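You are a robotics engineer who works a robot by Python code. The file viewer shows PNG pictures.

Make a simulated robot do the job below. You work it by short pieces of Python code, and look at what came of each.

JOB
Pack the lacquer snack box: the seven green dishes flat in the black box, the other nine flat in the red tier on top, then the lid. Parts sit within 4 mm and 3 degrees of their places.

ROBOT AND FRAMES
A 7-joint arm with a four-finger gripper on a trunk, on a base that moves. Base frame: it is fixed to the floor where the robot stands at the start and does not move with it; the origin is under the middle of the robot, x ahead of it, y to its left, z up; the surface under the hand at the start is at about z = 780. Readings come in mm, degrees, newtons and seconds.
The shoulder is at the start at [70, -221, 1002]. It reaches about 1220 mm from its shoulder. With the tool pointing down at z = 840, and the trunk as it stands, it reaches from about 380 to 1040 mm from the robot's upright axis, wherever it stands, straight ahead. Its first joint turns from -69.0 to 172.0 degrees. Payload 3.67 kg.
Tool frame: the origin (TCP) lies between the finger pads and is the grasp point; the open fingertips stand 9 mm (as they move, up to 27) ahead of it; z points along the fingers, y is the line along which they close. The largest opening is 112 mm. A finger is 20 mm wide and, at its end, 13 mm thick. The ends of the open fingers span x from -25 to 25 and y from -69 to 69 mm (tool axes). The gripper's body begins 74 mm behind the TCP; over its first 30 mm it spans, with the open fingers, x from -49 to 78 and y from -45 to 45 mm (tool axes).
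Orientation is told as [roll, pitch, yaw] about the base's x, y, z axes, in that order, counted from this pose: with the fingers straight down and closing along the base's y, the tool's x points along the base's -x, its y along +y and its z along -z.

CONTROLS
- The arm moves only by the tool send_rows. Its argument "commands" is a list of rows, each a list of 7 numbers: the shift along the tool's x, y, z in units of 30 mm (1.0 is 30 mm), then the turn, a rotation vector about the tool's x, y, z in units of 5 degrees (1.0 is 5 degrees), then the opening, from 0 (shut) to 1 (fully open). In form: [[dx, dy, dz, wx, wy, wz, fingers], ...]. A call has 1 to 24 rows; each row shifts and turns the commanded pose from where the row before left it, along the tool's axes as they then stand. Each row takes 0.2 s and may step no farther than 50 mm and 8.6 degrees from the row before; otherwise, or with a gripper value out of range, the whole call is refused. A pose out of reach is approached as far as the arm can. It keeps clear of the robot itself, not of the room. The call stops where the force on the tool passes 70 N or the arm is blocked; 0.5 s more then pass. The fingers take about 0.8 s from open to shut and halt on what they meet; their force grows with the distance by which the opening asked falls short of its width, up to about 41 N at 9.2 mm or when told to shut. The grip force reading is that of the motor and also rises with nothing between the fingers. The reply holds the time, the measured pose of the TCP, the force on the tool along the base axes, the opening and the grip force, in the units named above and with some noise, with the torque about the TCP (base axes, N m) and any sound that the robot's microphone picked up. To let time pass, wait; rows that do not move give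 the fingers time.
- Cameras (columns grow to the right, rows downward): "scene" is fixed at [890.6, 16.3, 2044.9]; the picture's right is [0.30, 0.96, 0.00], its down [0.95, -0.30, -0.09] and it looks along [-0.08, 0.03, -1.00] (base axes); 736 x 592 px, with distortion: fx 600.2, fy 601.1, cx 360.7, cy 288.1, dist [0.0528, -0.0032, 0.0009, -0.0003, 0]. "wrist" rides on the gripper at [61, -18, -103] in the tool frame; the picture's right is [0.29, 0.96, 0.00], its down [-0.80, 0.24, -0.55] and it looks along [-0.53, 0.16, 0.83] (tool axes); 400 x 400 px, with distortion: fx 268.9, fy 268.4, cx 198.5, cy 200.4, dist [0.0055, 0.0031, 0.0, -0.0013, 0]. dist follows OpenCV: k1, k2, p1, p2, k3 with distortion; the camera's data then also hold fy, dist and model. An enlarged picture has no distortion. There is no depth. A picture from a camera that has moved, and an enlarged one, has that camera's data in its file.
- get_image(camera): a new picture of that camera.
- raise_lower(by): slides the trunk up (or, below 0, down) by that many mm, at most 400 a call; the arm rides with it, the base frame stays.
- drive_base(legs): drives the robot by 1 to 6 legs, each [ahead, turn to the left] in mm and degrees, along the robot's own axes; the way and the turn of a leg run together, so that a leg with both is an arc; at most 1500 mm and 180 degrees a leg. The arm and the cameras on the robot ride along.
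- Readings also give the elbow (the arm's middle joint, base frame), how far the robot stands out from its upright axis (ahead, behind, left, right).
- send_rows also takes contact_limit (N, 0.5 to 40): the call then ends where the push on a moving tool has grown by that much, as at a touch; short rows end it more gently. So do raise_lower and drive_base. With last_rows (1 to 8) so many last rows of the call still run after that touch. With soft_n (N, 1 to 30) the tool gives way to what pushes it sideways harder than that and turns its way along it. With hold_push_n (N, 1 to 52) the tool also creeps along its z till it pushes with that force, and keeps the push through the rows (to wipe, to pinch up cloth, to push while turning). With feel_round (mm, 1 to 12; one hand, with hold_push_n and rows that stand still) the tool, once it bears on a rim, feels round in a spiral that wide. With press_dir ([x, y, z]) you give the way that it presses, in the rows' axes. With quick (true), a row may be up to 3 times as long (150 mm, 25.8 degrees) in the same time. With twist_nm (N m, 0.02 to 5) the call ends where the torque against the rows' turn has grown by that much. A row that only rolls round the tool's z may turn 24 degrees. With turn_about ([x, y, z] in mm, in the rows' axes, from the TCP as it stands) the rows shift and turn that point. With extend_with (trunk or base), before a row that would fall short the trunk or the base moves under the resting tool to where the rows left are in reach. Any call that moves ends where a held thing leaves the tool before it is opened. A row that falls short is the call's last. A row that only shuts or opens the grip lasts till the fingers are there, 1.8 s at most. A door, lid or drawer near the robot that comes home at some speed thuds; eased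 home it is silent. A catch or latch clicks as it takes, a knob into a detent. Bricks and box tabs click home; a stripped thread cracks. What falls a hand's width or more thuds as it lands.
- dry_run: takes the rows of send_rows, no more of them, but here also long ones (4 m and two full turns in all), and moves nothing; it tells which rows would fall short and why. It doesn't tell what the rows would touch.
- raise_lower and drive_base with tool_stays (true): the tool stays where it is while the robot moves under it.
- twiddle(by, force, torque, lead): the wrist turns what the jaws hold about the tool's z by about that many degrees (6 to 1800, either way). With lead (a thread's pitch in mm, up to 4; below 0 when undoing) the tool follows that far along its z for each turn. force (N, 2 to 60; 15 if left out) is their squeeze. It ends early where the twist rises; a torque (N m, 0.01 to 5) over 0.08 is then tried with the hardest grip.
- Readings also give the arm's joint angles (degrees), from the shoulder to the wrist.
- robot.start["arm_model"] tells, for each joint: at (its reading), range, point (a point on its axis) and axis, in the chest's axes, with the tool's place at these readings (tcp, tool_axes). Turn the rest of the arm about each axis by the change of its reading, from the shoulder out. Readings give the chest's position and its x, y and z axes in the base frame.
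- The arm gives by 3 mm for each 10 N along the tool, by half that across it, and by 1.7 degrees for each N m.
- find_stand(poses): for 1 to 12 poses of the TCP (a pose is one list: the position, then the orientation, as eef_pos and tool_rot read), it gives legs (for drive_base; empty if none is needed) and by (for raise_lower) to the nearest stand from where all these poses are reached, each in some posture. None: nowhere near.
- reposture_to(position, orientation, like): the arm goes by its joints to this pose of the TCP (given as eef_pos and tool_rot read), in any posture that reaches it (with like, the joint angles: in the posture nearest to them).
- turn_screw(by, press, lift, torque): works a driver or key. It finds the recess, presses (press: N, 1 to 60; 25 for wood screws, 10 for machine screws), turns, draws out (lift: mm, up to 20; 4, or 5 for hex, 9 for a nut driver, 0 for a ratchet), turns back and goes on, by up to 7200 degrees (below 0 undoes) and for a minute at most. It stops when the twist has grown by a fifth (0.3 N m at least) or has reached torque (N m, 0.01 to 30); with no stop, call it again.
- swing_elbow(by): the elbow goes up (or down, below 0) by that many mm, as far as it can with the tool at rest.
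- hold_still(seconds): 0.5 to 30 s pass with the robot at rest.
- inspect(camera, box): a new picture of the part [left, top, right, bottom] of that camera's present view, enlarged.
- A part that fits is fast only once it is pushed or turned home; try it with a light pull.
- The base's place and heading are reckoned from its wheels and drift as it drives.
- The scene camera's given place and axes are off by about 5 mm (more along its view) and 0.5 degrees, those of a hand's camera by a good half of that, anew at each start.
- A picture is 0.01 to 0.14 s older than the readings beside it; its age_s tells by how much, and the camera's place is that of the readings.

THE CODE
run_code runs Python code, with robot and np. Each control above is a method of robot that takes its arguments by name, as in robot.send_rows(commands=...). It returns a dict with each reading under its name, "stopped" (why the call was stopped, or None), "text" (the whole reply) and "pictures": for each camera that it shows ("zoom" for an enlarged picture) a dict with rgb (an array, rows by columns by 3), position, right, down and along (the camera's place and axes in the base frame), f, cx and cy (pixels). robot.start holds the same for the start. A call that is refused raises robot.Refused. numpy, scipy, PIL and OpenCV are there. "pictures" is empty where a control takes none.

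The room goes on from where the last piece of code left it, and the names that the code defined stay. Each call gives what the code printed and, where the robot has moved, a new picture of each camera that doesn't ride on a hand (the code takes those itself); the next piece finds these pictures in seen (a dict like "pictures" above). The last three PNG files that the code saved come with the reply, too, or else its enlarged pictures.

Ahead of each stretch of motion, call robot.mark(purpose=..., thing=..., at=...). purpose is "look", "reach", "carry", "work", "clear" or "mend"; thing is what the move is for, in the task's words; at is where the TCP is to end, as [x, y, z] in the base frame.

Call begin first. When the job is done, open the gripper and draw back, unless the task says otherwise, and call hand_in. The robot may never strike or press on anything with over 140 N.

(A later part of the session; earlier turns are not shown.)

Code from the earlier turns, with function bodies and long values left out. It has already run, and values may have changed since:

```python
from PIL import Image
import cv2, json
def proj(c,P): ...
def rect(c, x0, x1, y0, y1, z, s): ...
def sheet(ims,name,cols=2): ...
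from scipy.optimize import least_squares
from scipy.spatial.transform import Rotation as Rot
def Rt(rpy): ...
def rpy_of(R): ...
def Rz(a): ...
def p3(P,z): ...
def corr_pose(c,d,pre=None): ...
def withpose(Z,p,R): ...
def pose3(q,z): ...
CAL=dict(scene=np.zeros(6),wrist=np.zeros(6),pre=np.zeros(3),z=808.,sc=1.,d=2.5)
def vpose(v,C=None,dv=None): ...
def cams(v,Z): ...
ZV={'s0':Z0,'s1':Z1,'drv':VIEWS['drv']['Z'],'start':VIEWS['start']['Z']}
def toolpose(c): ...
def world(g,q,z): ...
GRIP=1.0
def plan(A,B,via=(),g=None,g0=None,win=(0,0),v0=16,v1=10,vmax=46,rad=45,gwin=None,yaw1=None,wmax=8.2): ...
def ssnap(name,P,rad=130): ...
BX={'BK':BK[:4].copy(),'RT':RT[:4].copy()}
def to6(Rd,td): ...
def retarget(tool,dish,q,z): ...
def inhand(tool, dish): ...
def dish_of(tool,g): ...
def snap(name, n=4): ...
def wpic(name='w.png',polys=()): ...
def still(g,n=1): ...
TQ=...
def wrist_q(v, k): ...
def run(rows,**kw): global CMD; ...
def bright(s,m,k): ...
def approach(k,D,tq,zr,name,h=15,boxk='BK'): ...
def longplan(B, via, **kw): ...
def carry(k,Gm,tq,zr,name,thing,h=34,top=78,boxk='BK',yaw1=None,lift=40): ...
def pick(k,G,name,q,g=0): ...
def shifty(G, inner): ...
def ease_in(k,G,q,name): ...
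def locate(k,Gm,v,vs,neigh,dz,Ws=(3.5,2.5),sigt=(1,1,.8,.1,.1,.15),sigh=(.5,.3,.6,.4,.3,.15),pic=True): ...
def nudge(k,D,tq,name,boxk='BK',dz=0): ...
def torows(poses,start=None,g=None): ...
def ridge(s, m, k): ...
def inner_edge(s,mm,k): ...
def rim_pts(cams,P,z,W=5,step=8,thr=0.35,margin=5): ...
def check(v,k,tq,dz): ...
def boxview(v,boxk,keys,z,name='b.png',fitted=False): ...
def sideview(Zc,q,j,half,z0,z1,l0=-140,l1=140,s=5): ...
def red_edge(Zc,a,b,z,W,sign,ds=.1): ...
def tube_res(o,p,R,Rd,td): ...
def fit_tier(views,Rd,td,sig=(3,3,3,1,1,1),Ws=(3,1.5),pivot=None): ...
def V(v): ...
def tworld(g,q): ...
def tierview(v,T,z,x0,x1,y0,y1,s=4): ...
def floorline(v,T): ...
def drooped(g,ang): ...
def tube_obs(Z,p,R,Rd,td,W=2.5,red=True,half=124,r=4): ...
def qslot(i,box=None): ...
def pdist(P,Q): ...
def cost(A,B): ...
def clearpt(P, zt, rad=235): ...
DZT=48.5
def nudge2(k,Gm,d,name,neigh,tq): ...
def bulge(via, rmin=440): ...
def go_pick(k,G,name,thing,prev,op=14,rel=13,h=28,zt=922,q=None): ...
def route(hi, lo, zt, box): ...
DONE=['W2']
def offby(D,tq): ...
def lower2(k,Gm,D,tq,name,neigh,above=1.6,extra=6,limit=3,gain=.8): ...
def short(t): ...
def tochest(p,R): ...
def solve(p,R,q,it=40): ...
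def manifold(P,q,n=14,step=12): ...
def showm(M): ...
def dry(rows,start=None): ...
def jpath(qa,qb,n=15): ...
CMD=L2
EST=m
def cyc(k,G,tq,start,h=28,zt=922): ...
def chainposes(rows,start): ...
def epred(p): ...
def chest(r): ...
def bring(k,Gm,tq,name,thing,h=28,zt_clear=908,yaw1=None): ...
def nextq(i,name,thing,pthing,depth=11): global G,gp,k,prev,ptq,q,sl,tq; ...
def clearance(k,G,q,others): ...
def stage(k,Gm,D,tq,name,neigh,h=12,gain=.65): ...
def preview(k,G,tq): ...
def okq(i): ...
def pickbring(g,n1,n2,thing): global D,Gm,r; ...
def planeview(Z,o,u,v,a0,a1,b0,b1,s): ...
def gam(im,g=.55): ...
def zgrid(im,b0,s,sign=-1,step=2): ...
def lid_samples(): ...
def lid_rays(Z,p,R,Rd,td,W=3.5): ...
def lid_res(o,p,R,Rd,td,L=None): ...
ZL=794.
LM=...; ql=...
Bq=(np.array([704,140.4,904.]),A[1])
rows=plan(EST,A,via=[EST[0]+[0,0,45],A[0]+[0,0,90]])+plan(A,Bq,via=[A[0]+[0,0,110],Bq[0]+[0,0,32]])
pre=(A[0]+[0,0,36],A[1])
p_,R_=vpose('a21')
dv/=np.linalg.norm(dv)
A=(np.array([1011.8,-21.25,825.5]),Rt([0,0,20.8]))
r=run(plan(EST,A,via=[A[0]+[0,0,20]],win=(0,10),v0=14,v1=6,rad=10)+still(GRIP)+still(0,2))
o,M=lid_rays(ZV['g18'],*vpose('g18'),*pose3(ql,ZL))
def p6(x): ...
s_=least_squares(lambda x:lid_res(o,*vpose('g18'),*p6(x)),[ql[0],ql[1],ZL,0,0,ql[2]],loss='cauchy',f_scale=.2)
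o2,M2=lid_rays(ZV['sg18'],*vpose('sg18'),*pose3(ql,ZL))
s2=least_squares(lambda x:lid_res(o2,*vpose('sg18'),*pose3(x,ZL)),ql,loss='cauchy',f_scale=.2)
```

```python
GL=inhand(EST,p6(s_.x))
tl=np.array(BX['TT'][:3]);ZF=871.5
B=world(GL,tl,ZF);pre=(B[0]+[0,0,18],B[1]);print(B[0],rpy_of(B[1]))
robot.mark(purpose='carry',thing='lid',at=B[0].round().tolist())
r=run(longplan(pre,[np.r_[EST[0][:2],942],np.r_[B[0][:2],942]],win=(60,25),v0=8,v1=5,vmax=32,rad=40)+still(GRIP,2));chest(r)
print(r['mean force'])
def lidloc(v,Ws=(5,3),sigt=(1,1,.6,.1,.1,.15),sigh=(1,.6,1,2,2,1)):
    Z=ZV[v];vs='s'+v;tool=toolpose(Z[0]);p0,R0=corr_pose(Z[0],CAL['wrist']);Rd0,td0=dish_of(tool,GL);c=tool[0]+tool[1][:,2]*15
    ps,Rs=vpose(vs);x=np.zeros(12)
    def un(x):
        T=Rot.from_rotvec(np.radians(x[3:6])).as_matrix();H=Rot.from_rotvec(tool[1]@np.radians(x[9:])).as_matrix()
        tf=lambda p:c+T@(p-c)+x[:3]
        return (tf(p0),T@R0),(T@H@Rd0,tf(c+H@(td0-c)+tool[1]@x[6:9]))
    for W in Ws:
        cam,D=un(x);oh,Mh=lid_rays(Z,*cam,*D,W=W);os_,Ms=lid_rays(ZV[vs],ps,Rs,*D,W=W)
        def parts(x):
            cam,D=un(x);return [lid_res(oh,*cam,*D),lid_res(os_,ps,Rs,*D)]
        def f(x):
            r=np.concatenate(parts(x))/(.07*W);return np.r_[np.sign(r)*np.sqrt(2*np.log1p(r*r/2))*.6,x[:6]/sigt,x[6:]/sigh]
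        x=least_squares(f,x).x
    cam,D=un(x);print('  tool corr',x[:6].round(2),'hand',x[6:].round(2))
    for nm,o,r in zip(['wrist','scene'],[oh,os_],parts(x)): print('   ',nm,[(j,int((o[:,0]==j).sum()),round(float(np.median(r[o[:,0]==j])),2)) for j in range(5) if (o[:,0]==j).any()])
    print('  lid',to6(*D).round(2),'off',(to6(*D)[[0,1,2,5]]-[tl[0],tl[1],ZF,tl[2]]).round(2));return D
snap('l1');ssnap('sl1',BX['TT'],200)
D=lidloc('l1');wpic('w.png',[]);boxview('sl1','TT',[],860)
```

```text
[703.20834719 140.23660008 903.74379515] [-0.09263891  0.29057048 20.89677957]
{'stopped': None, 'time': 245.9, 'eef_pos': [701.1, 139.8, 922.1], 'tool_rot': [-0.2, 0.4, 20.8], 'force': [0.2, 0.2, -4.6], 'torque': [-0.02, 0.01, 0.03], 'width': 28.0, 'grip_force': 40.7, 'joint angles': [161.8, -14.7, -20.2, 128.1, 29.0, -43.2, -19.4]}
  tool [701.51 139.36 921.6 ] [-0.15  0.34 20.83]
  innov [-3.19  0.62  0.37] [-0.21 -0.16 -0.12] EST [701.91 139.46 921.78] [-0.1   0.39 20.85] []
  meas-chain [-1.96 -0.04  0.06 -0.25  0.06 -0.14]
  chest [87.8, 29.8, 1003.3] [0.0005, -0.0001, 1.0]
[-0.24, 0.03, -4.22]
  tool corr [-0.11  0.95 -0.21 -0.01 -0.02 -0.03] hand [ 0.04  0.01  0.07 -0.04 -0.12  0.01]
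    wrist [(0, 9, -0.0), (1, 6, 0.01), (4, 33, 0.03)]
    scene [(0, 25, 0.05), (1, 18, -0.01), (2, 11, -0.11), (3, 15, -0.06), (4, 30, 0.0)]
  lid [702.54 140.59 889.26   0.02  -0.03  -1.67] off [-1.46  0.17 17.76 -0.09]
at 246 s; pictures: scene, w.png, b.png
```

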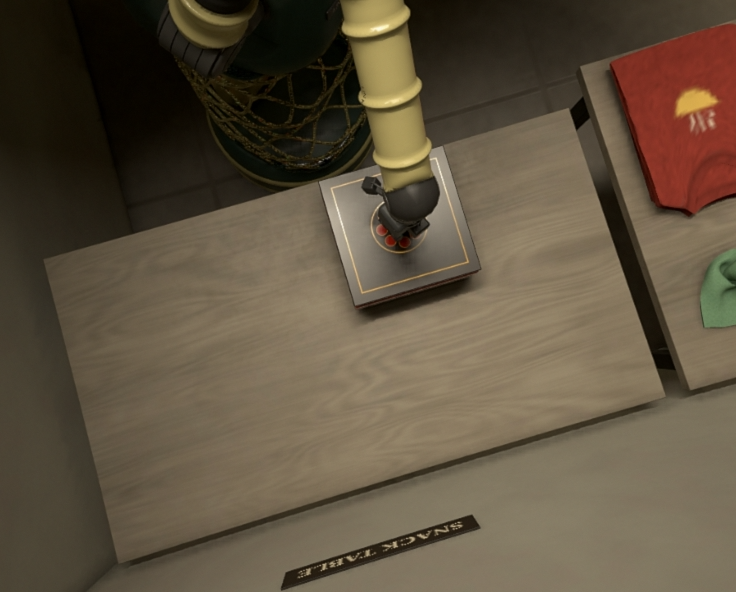

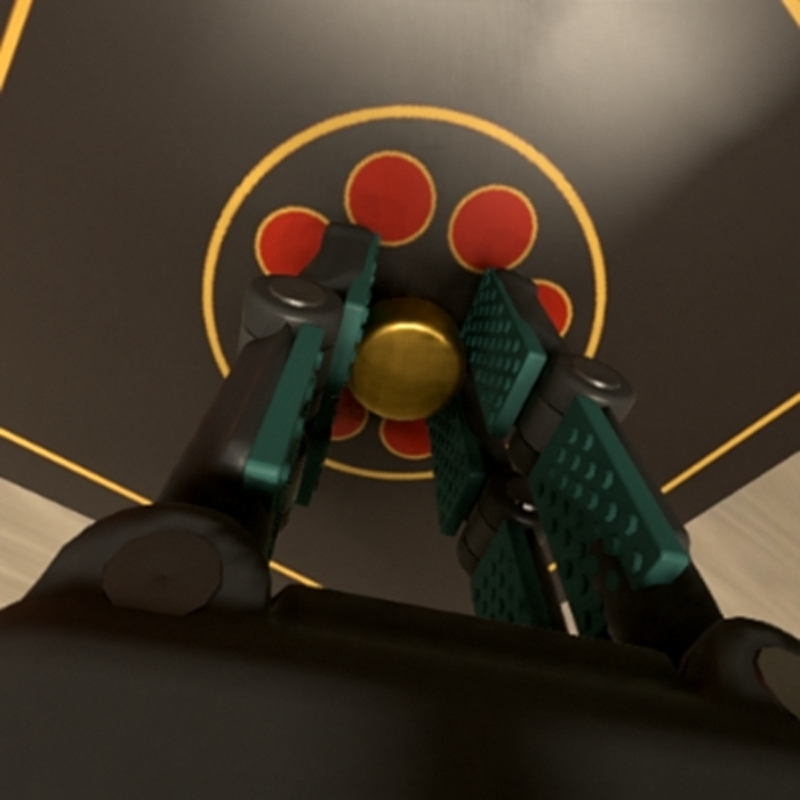

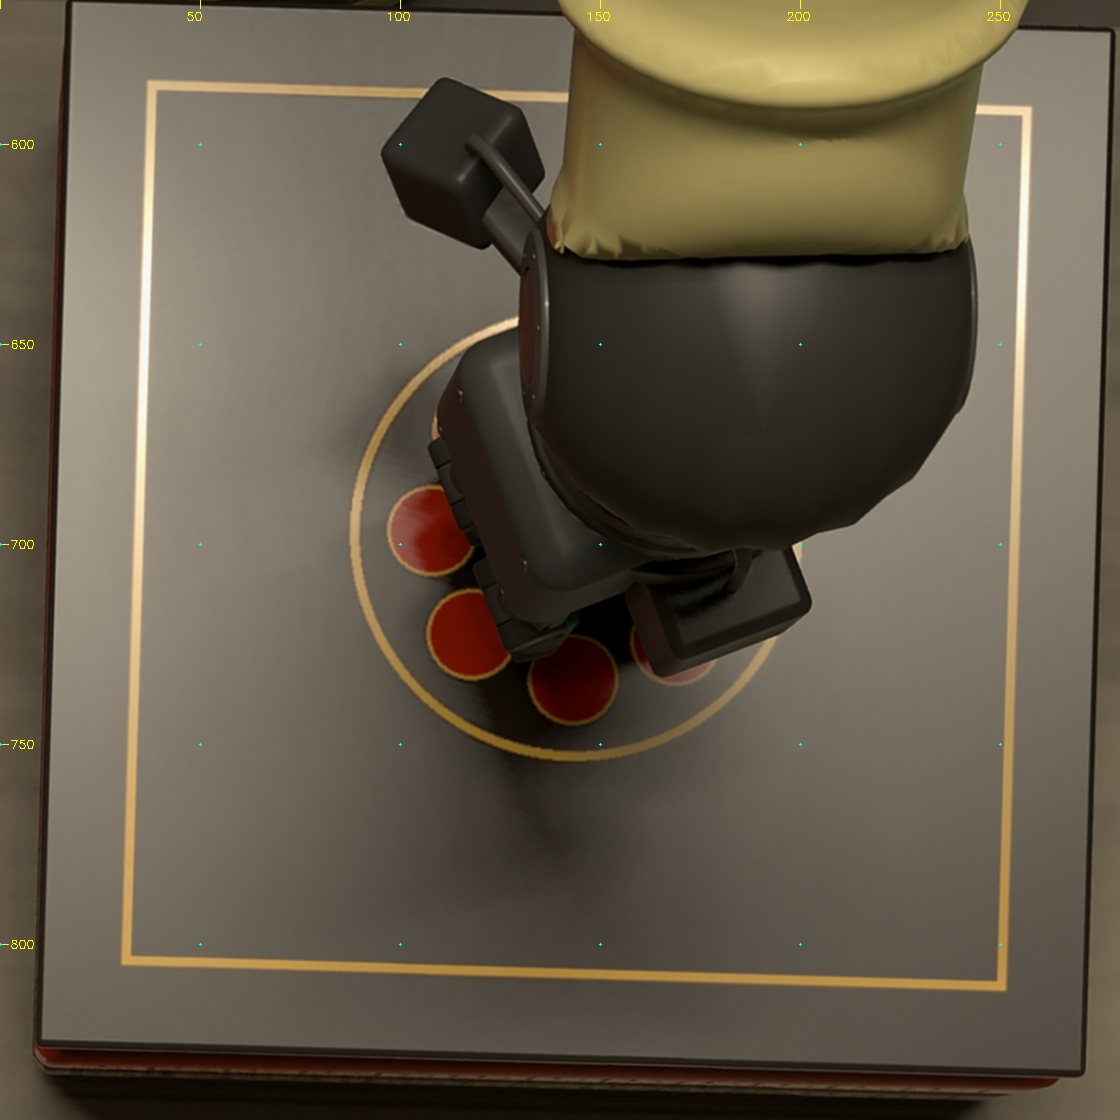

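```python
def lidmove(D,h,gain,**kw):
    o=to6(*D)[[0,1,5]]-tl;B=retarget(EST,D,tl+(1-gain)*o,ZF+h);hh=EST[0][2]-B[0][2]
    return plan(EST,B,via=[B[0]+[0,0,hh*.5]],win=(0,hh*.4),v0=5,v1=3,vmax=6,rad=3),B
rows,B=lidmove(D,9.5,.7);r=run(rows)
snap('l2');ssnap('sl2',BX['TT'],200);D=lidloc('l2',Ws=(3.5,3))
```

```text
{'stopped': None, 'time': 246.6, 'eef_pos': [702.5, 140.7, 914.1], 'tool_rot': [-0.2, 0.4, 20.8], 'force': [-0.7, 0.8, -4.0], 'torque': [-0.02, 0.01, 0.02], 'width': 28.0, 'grip_force': 40.5, 'joint angles': [161.2, -14.3, -19.9, 128.4, 29.2, -42.1, -19.6]}
  tool [702.93 141.65 913.95] [-0.17  0.28 20.82]
  innov [-0.24  1.82  0.5 ] [-0.04 -0.11 -0.1 ] EST [702.83 140.31 913.78] [-0.15  0.38 20.86] []
  meas-chain [-1.61  1.63  0.49 -0.22  0.   -0.21]
  tool corr [-0.46  0.12 -0.18 -0.   -0.02 -0.02] hand [ 0.03  0.01  0.05 -0.02 -0.1   0.05]
    wrist [(0, 9, 0.01), (1, 7, 0.02), (4, 33, 0.03)]
    scene [(0, 25, 0.05), (1, 19, -0.0), (2, 12, -0.09), (3, 15, -0.06), (4, 30, 0.01)]
  lid [703.11 140.58 881.31  -0.04  -0.04  -1.69] off [-0.89  0.16  9.81 -0.1 ]
at 247 s; pictures: scene, 2633_zoom.png, 2634_zoom.png, 2635_zoom.png
```

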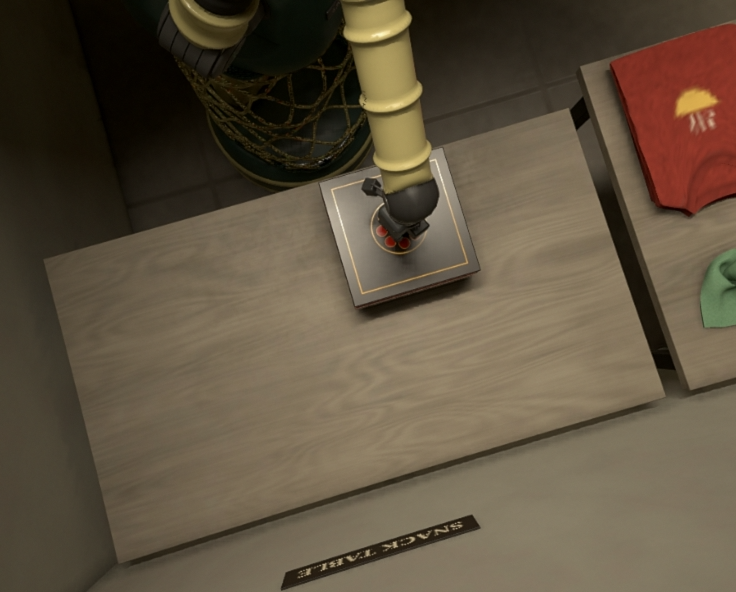

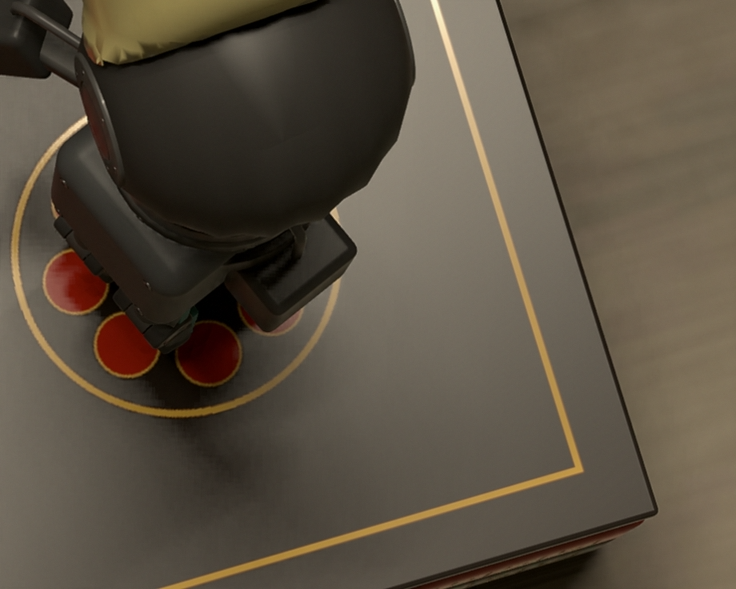

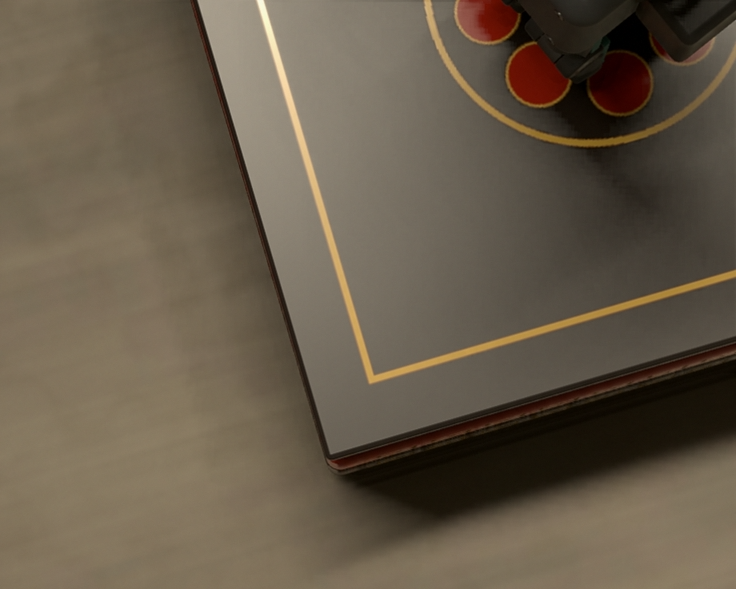

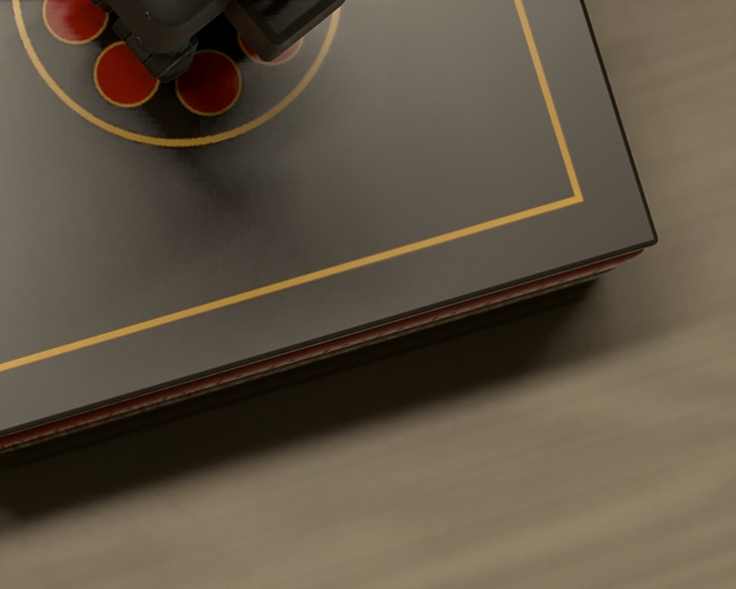

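```python
rows,B=lidmove(D,2.5,.7)
rows+=[[*(B[1].T@[0,0,-1.]/30),0,0,0,GRIP]]*7
r=run(rows,contact_limit=7);print(len(rows),r['text'][:600])
snap('l3');ssnap('sl3',BX['TT'],200);D=lidloc('l3',Ws=(3.5,3));boxview('sl3','TT',[],860)
```

```text
{'stopped': "stopped in row 8: the force on the tool changed by as much as was asked; the commanded pose now lies on the row's line, as far along as the tool got", 'time': 248.8, 'eef_pos': [704.3, 139.7, 902.2], 'tool_rot': [-0.3, 0.4, 21.0], 'force': [-1.0, -0.2, -2.6], 'torque': [-0.27, -0.05, 0.21], 'width': 28.0, 'grip_force': 40.9, 'joint angles': [160.1, -13.6, -19.7, 128.5, 29.4, -40.7, -19.9]}
  tool [704.85 140.25 902.75] [-0.16  0.38 20.98]
  innov [ 1.1 -0.2  3. ] [-0.11 -0.06  0.06] EST [703.97 140.08 902.48] [-0.16  0.4  20.96] []
  meas-chain [-0.41  0.51  0.   -0.32 -0.01 -0.1 ]
9 time: 248.8
eef_pos: [704.3, 139.7, 902.2]
tool_rot: [-0.3, 0.4, 21.0]
force: [-1.0, -0.2, -2.6]
torque: [-0.27, -0.05, 0.21]
width: 28.0
grip_force: 40.9
joint angles: [160.1, -13.6, -19.7, 128.5, 29.4, -40.7, -19.9]
elbow: [369.7, 118.3, 1468.8]
joints allow a turn about the tool's z of: [0.0, -240.0]
trunk travel left (down, up): [-451.0, 389.0]
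robot x, y, heading: [88.1, 32.4, 39.4]
stands out: [620.0, 280.0, 300.0, 374.0]
chest position: [86.7, 30.5, 1002.7]
chest axes: [[0.7757, 0.6311, -0.0002], [-0.6311, 0.7757, 0.0002], [0.0003, -0.0001, 1.0]]
stopped in row 8: the force on the tool 
  tool corr [ 0.37 -0.17 -0.1  -0.   -0.02 -0.  ] hand [ 0.12 -0.01  0.06 -0.09 -0.11  0.06]
    wrist [(0, 9, -0.0), (1, 6, -0.01), (4, 33, 0.04)]
    scene [(0, 25, 0.06), (1, 19, 0.0), (2, 11, -0.06), (3, 16, -0.05), (4, 30, 0.01)]
  lid [705.   140.03 870.07   0.03  -0.01  -1.58] off [ 1.   -0.39 -1.43  0.01]
at 249 s; pictures: scene, b.png
```

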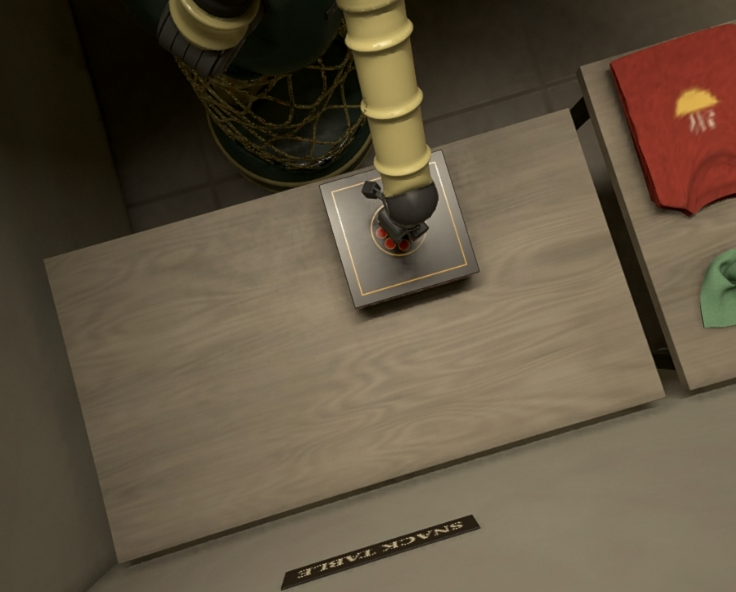

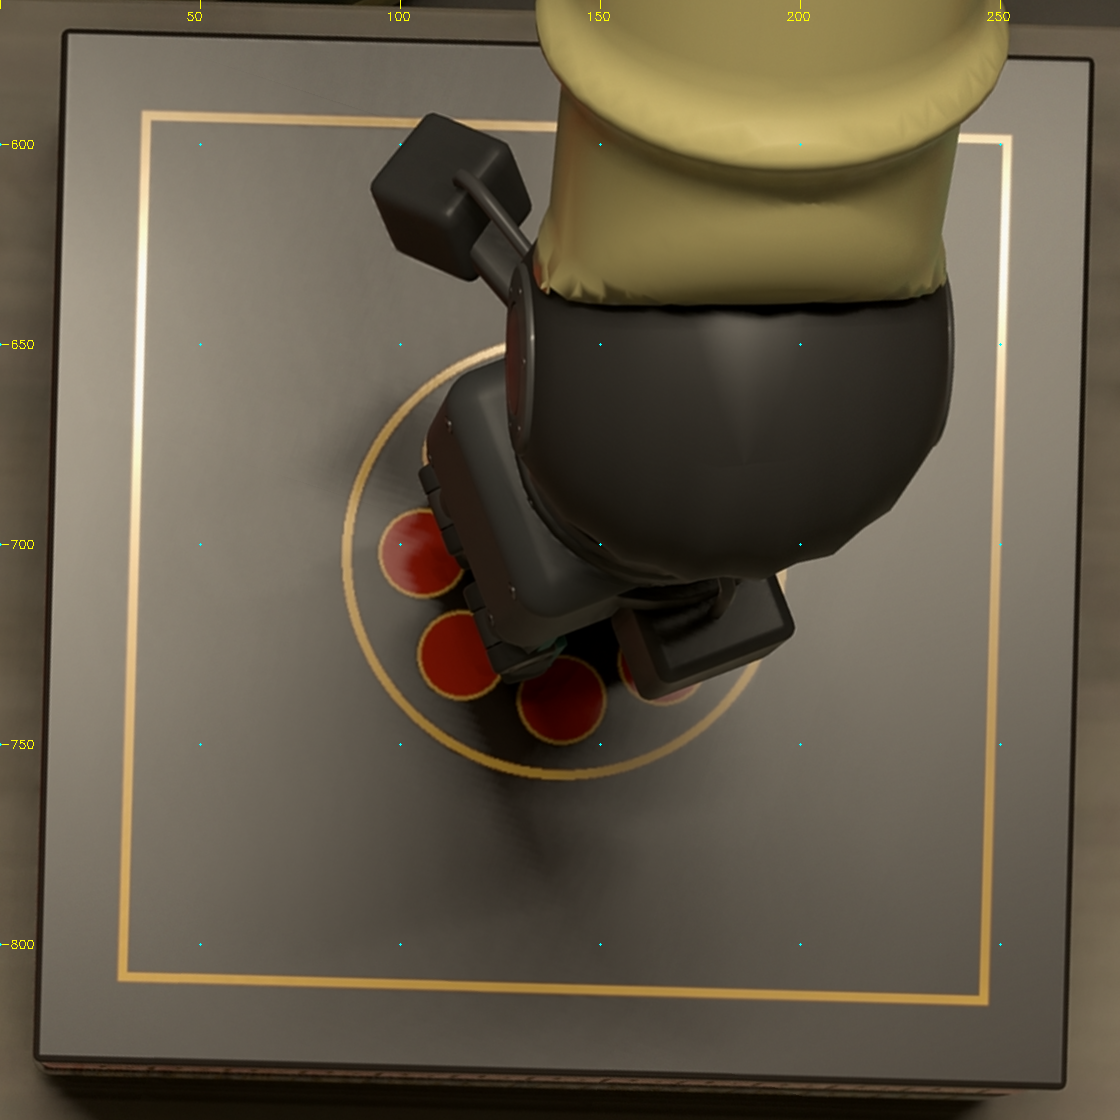

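```python
robot.mark(purpose='work',thing='lid',at=(EST[0]-[0,0,1]).round().tolist())
r=run([[*(EST[1].T@[0,0,-1.4]/30),0,0,0,GRIP]]*4+still(GRIP,2),contact_limit=20);print(r['text'][:420]);print([l for l in r['text'].split('\n') if 'sound' in l or 'hear' in l or 'click' in l])
snap('l4');ssnap('sl4',BX['TT'],200);D=lidloc('l4',Ws=(3.5,3));boxview('sl4','TT',[],860)
```

```text
{'stopped': None, 'time': 250.2, 'eef_pos': [704.3, 139.6, 902.1], 'tool_rot': [-0.2, 0.1, 20.9], 'force': [0.3, 0.3, 10.3], 'torque': [0.15, -0.01, 0.14], 'width': 28.0, 'grip_force': 40.8, 'joint angles': [160.1, -13.5, -19.6, 128.6, 29.4, -40.4, -19.9]}
  tool [704.62 139.81 901.85] [-0.21  0.08 20.94]
  innov [ 0.49 -0.38  5.1 ] [ 0.06 -0.31 -0.04] EST [704.18 139.92 899.02] [-0.18  0.27 20.94] []
  meas-chain [-0.53  0.21  5.1  -0.19 -0.28 -0.18]
time: 250.2
eef_pos: [704.3, 139.6, 902.1]
tool_rot: [-0.2, 0.1, 20.9]
force: [0.3, 0.3, 10.3]
mean force: [0.99, -0.57, 10.5]
torque: [0.15, -0.01, 0.14]
width: 28.0
grip_force: 40.8
joint angles: [160.1, -13.5, -19.6, 128.6, 29.4, -40.4, -19.9]
elbow: [372.4, 116.8, 1469.2]
joints allow a turn about the tool's z of: [0.0, -240.0]
trunk travel left (down, up): [-451.0, 389.0]
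robot x, y, heading: [88.1, 32.4, 39.4]

[]
  tool corr [ 0.04  0.15  1.68  0.06  0.01 -0.01] hand [ 0.18 -0.05 -0.12 -0.12  0.21  0.05]
    wrist [(0, 9, 0.0), (1, 7, -0.08), (4, 33, 0.01)]
    scene [(0, 25, 0.12), (1, 19, 0.14), (2, 12, 0.02), (3, 16, 0.08), (4, 30, 0.03)]
  lid [704.82 140.14 868.58   0.03   0.2   -1.6 ] off [ 0.82 -0.28 -2.92 -0.01]
at 250 s; pictures: scene, b.png
```

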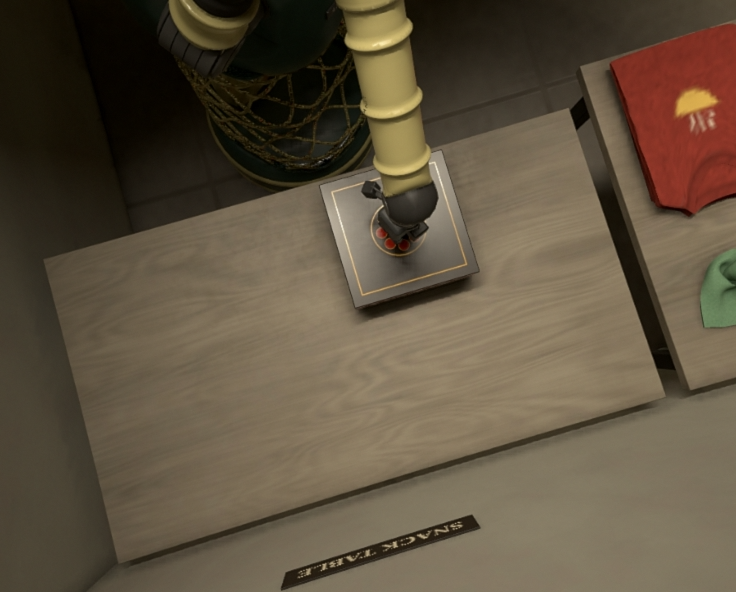

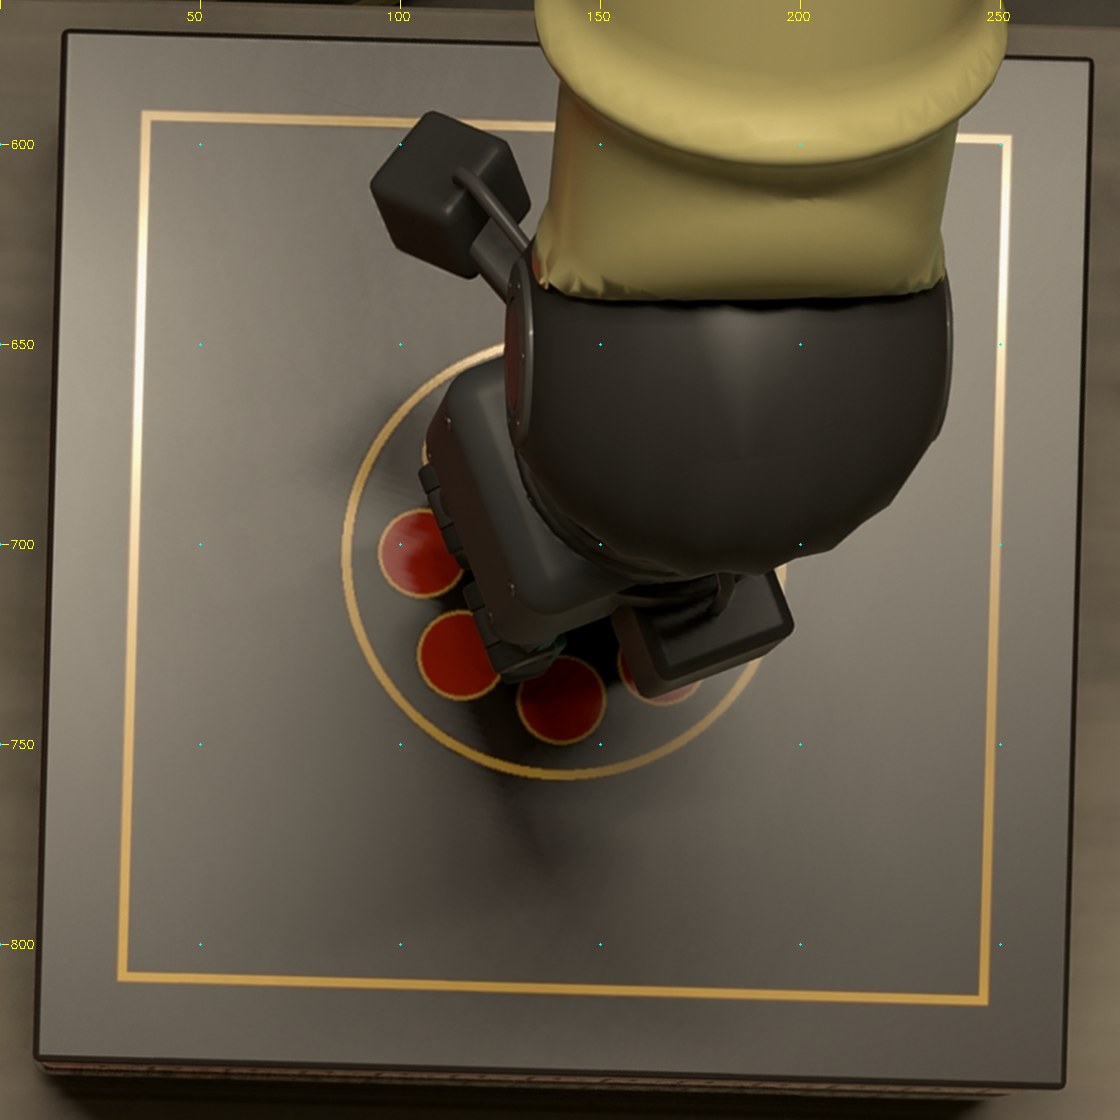

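```python
end=np.array([672,100,1030.])
robot.mark(purpose='clear',thing='lid',at=end.tolist())
u=lambda dz,g:[*(CMD[1].T@[0,0,dz]/30),0,0,0,g]
rows=[u(2.2,0),u(2.2,0),[0,0,0,0,0,0,50/112]]
S=(CMD[0]+[0,0,4.4],CMD[1])
rows+=plan(S,(end,CMD[1]),via=[S[0]+[0,0,75]],g=1.0,g0=50/112,gwin=25,v0=9,v1=10,rad=40)
r=run([[float(x) for x in r_] for r_ in rows]);print(r['text'][:300]);print([l for l in r['text'].split('\n') if 'sound' in l or 'hear' in l])
snap('f1');ssnap('sf1',BX['TT'],200)
q0_=[705,140,870,0,0,-1.6]
o,M=lid_rays(ZV['f1'],*vpose('f1'),*p6(q0_));o2,M2=lid_rays(ZV['sf1'],*vpose('sf1'),*p6(q0_));print(np.bincount(o[:,0].astype(int)),np.bincount(o2[:,0].astype(int)))
s_=least_squares(lambda x:lid_res(o,*vpose('f1'),*p6(x)),q0_,loss='cauchy',f_scale=.2);print('wrist',s_.x.round(2),np.std(s_.fun).round(2))
s2=least_squares(lambda x:lid_res(o2,*vpose('sf1'),*pose3(x[:3],x[3])),[705,140,-1.6,870],loss='cauchy',f_scale=.2);print('scene',s2.x.round(2),np.std(s2.fun).round(2))
wpic('w.png',[]);boxview('sf1','TT',[],870)
Rt_=Rz(BX['TT'][2]);ct=np.r_[BX['TT'][:2],0]
sheet([zgrid(gam(planeview(cams(v,ZV[v]),ct+Rt_@[127.7,0,0],Rt_@[0,1,0],[0,0,-1],-140,140,-890,-770,4)),-890,4,step=10) for v in['sa20','sf1']],'a.png',cols=1)
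```

```text
{'stopped': None, 'time': 256.8, 'eef_pos': [673.2, 100.7, 1031.3], 'tool_rot': [0.3, 0.0, 20.9], 'force': [-0.7, -0.3, 0.4], 'torque': [-0.03, 0.01, 0.0], 'width': 111.5, 'grip_force': 0.2, 'joint angles': [153.4, 66.5, 51.5, 128.2, -59.4, -93.5, 72.7]}
  tool [ 672.73  102.1  1030.94] [ 0.33  0.06 20.9 ]
  innov [ 2.12  0.34 -1.12] [ 0.55 -0.05 -0.05] EST [ 672.14  101.27 1031.56] [ 0.09  0.14 20.92] []
  meas-chain [ 0.96  1.4   1.12  0.32 -0.15 -0.2 ]
time: 256.8
eef_pos: [673.2, 100.7, 1031.3]
tool_rot: [0.3, 0.0, 20.9]
force: [-0.7, -0.3, 0.4]
torque: [-0.03, 0.01, 0.0]
width: 111.5
grip_force: 0.2
joint angles: [153.4, 66.5, 51.5, 128.2, -59.4, -93.5, 72.7]
elbow: [671.7, -377.2, 1204.3]
joints allow a turn about the tool's z of: [100.0, -250.
[]
[24 25 21 22 48  7  7  6  8  8  8  8  8] [25 18  0 16 33  8  8  8  2  2  7  8  8]
wrist [704.57 140.46 870.84  -0.19  -0.12  -1.57] 0.08
scene [704.99 139.99  -1.59 869.95] 0.08
at 257 s; pictures: scene, w.png, b.png, a.png
```

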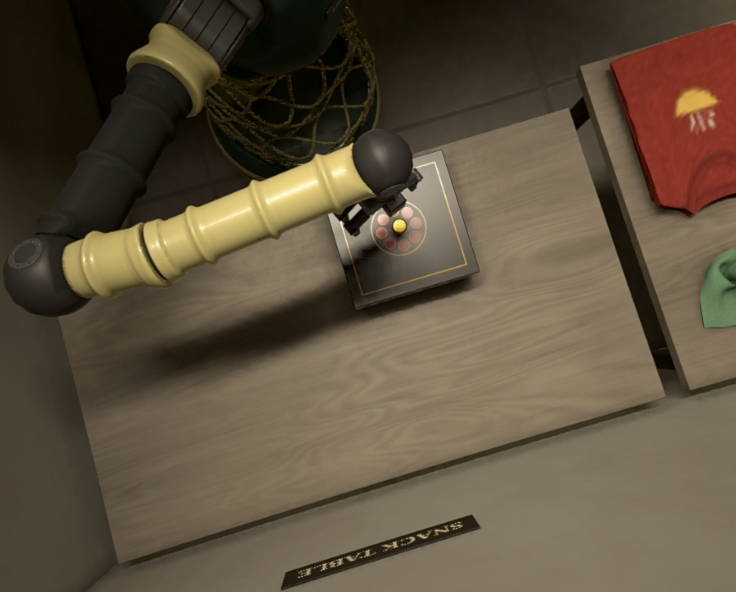

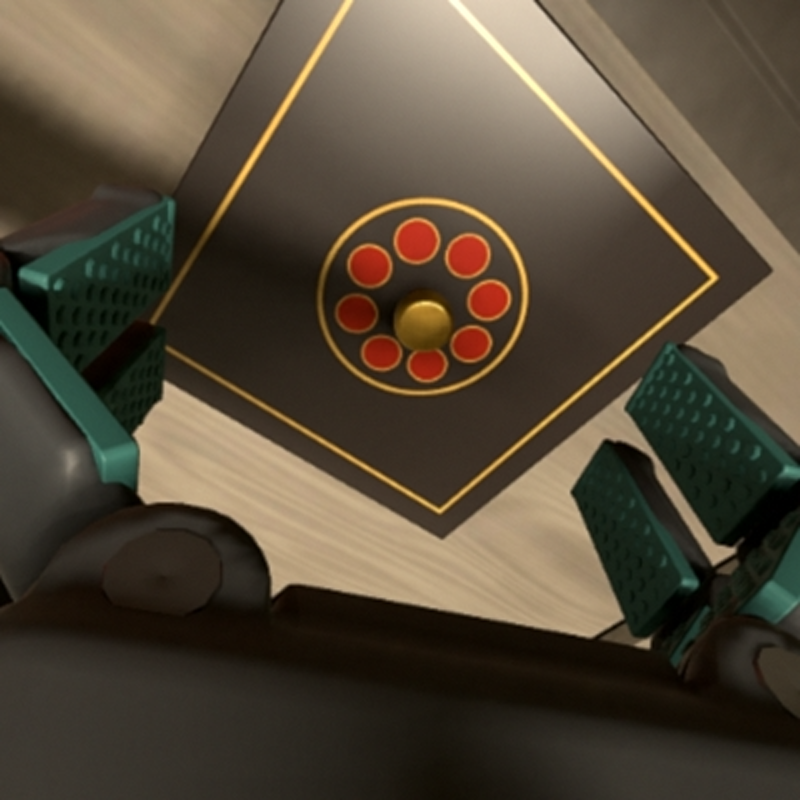

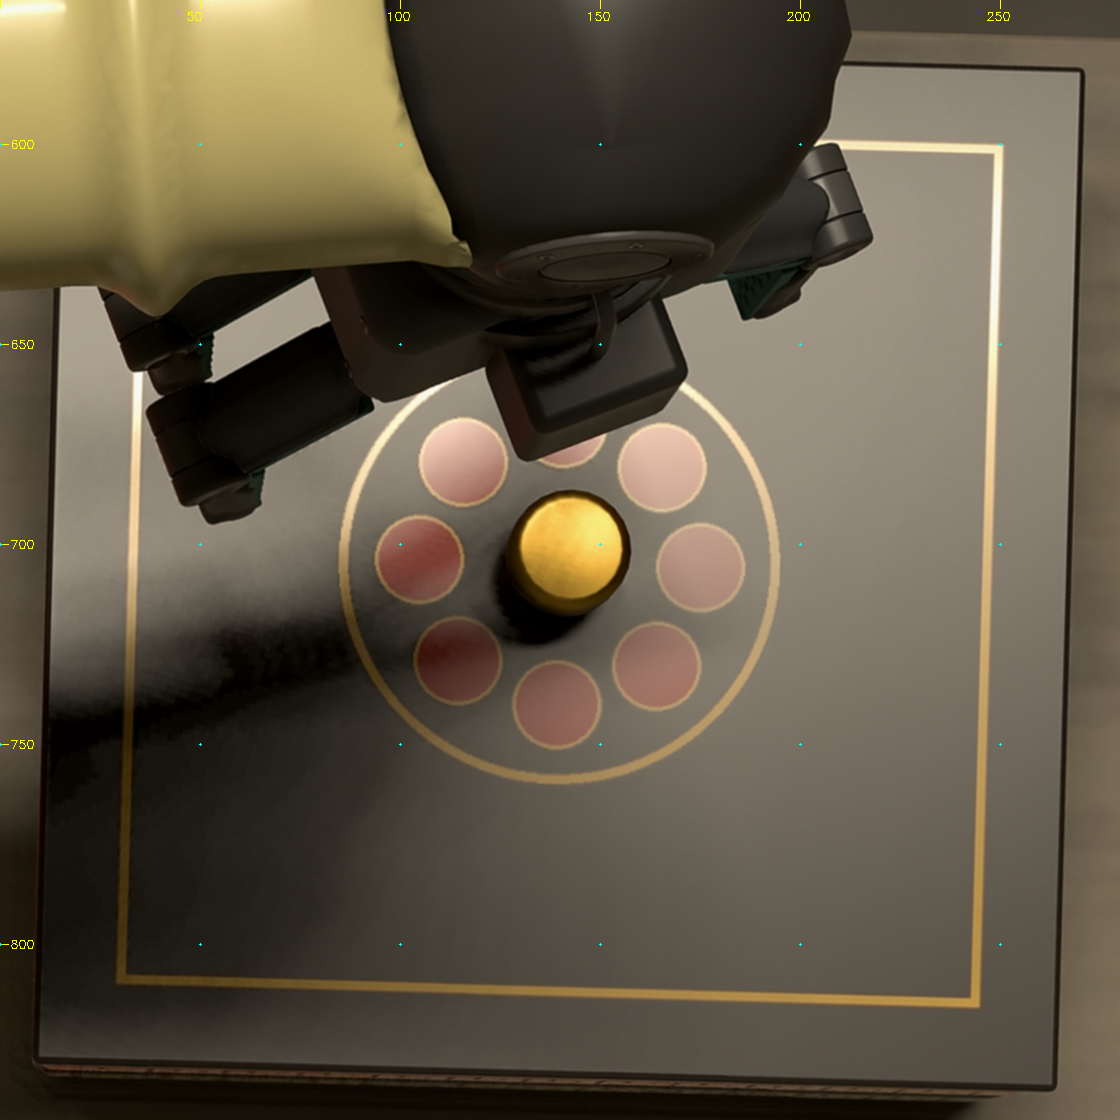

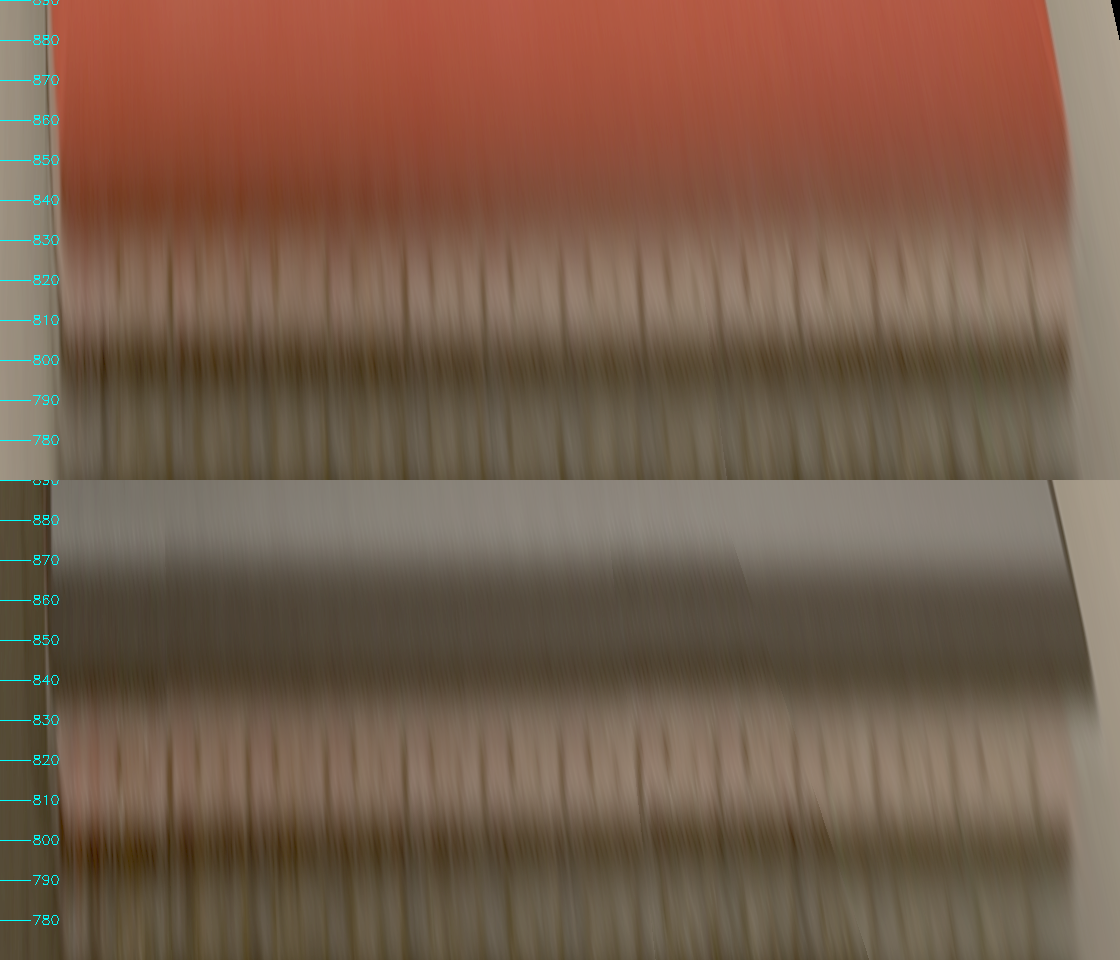

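Request:
hand_in()

```text
Handed in.
```

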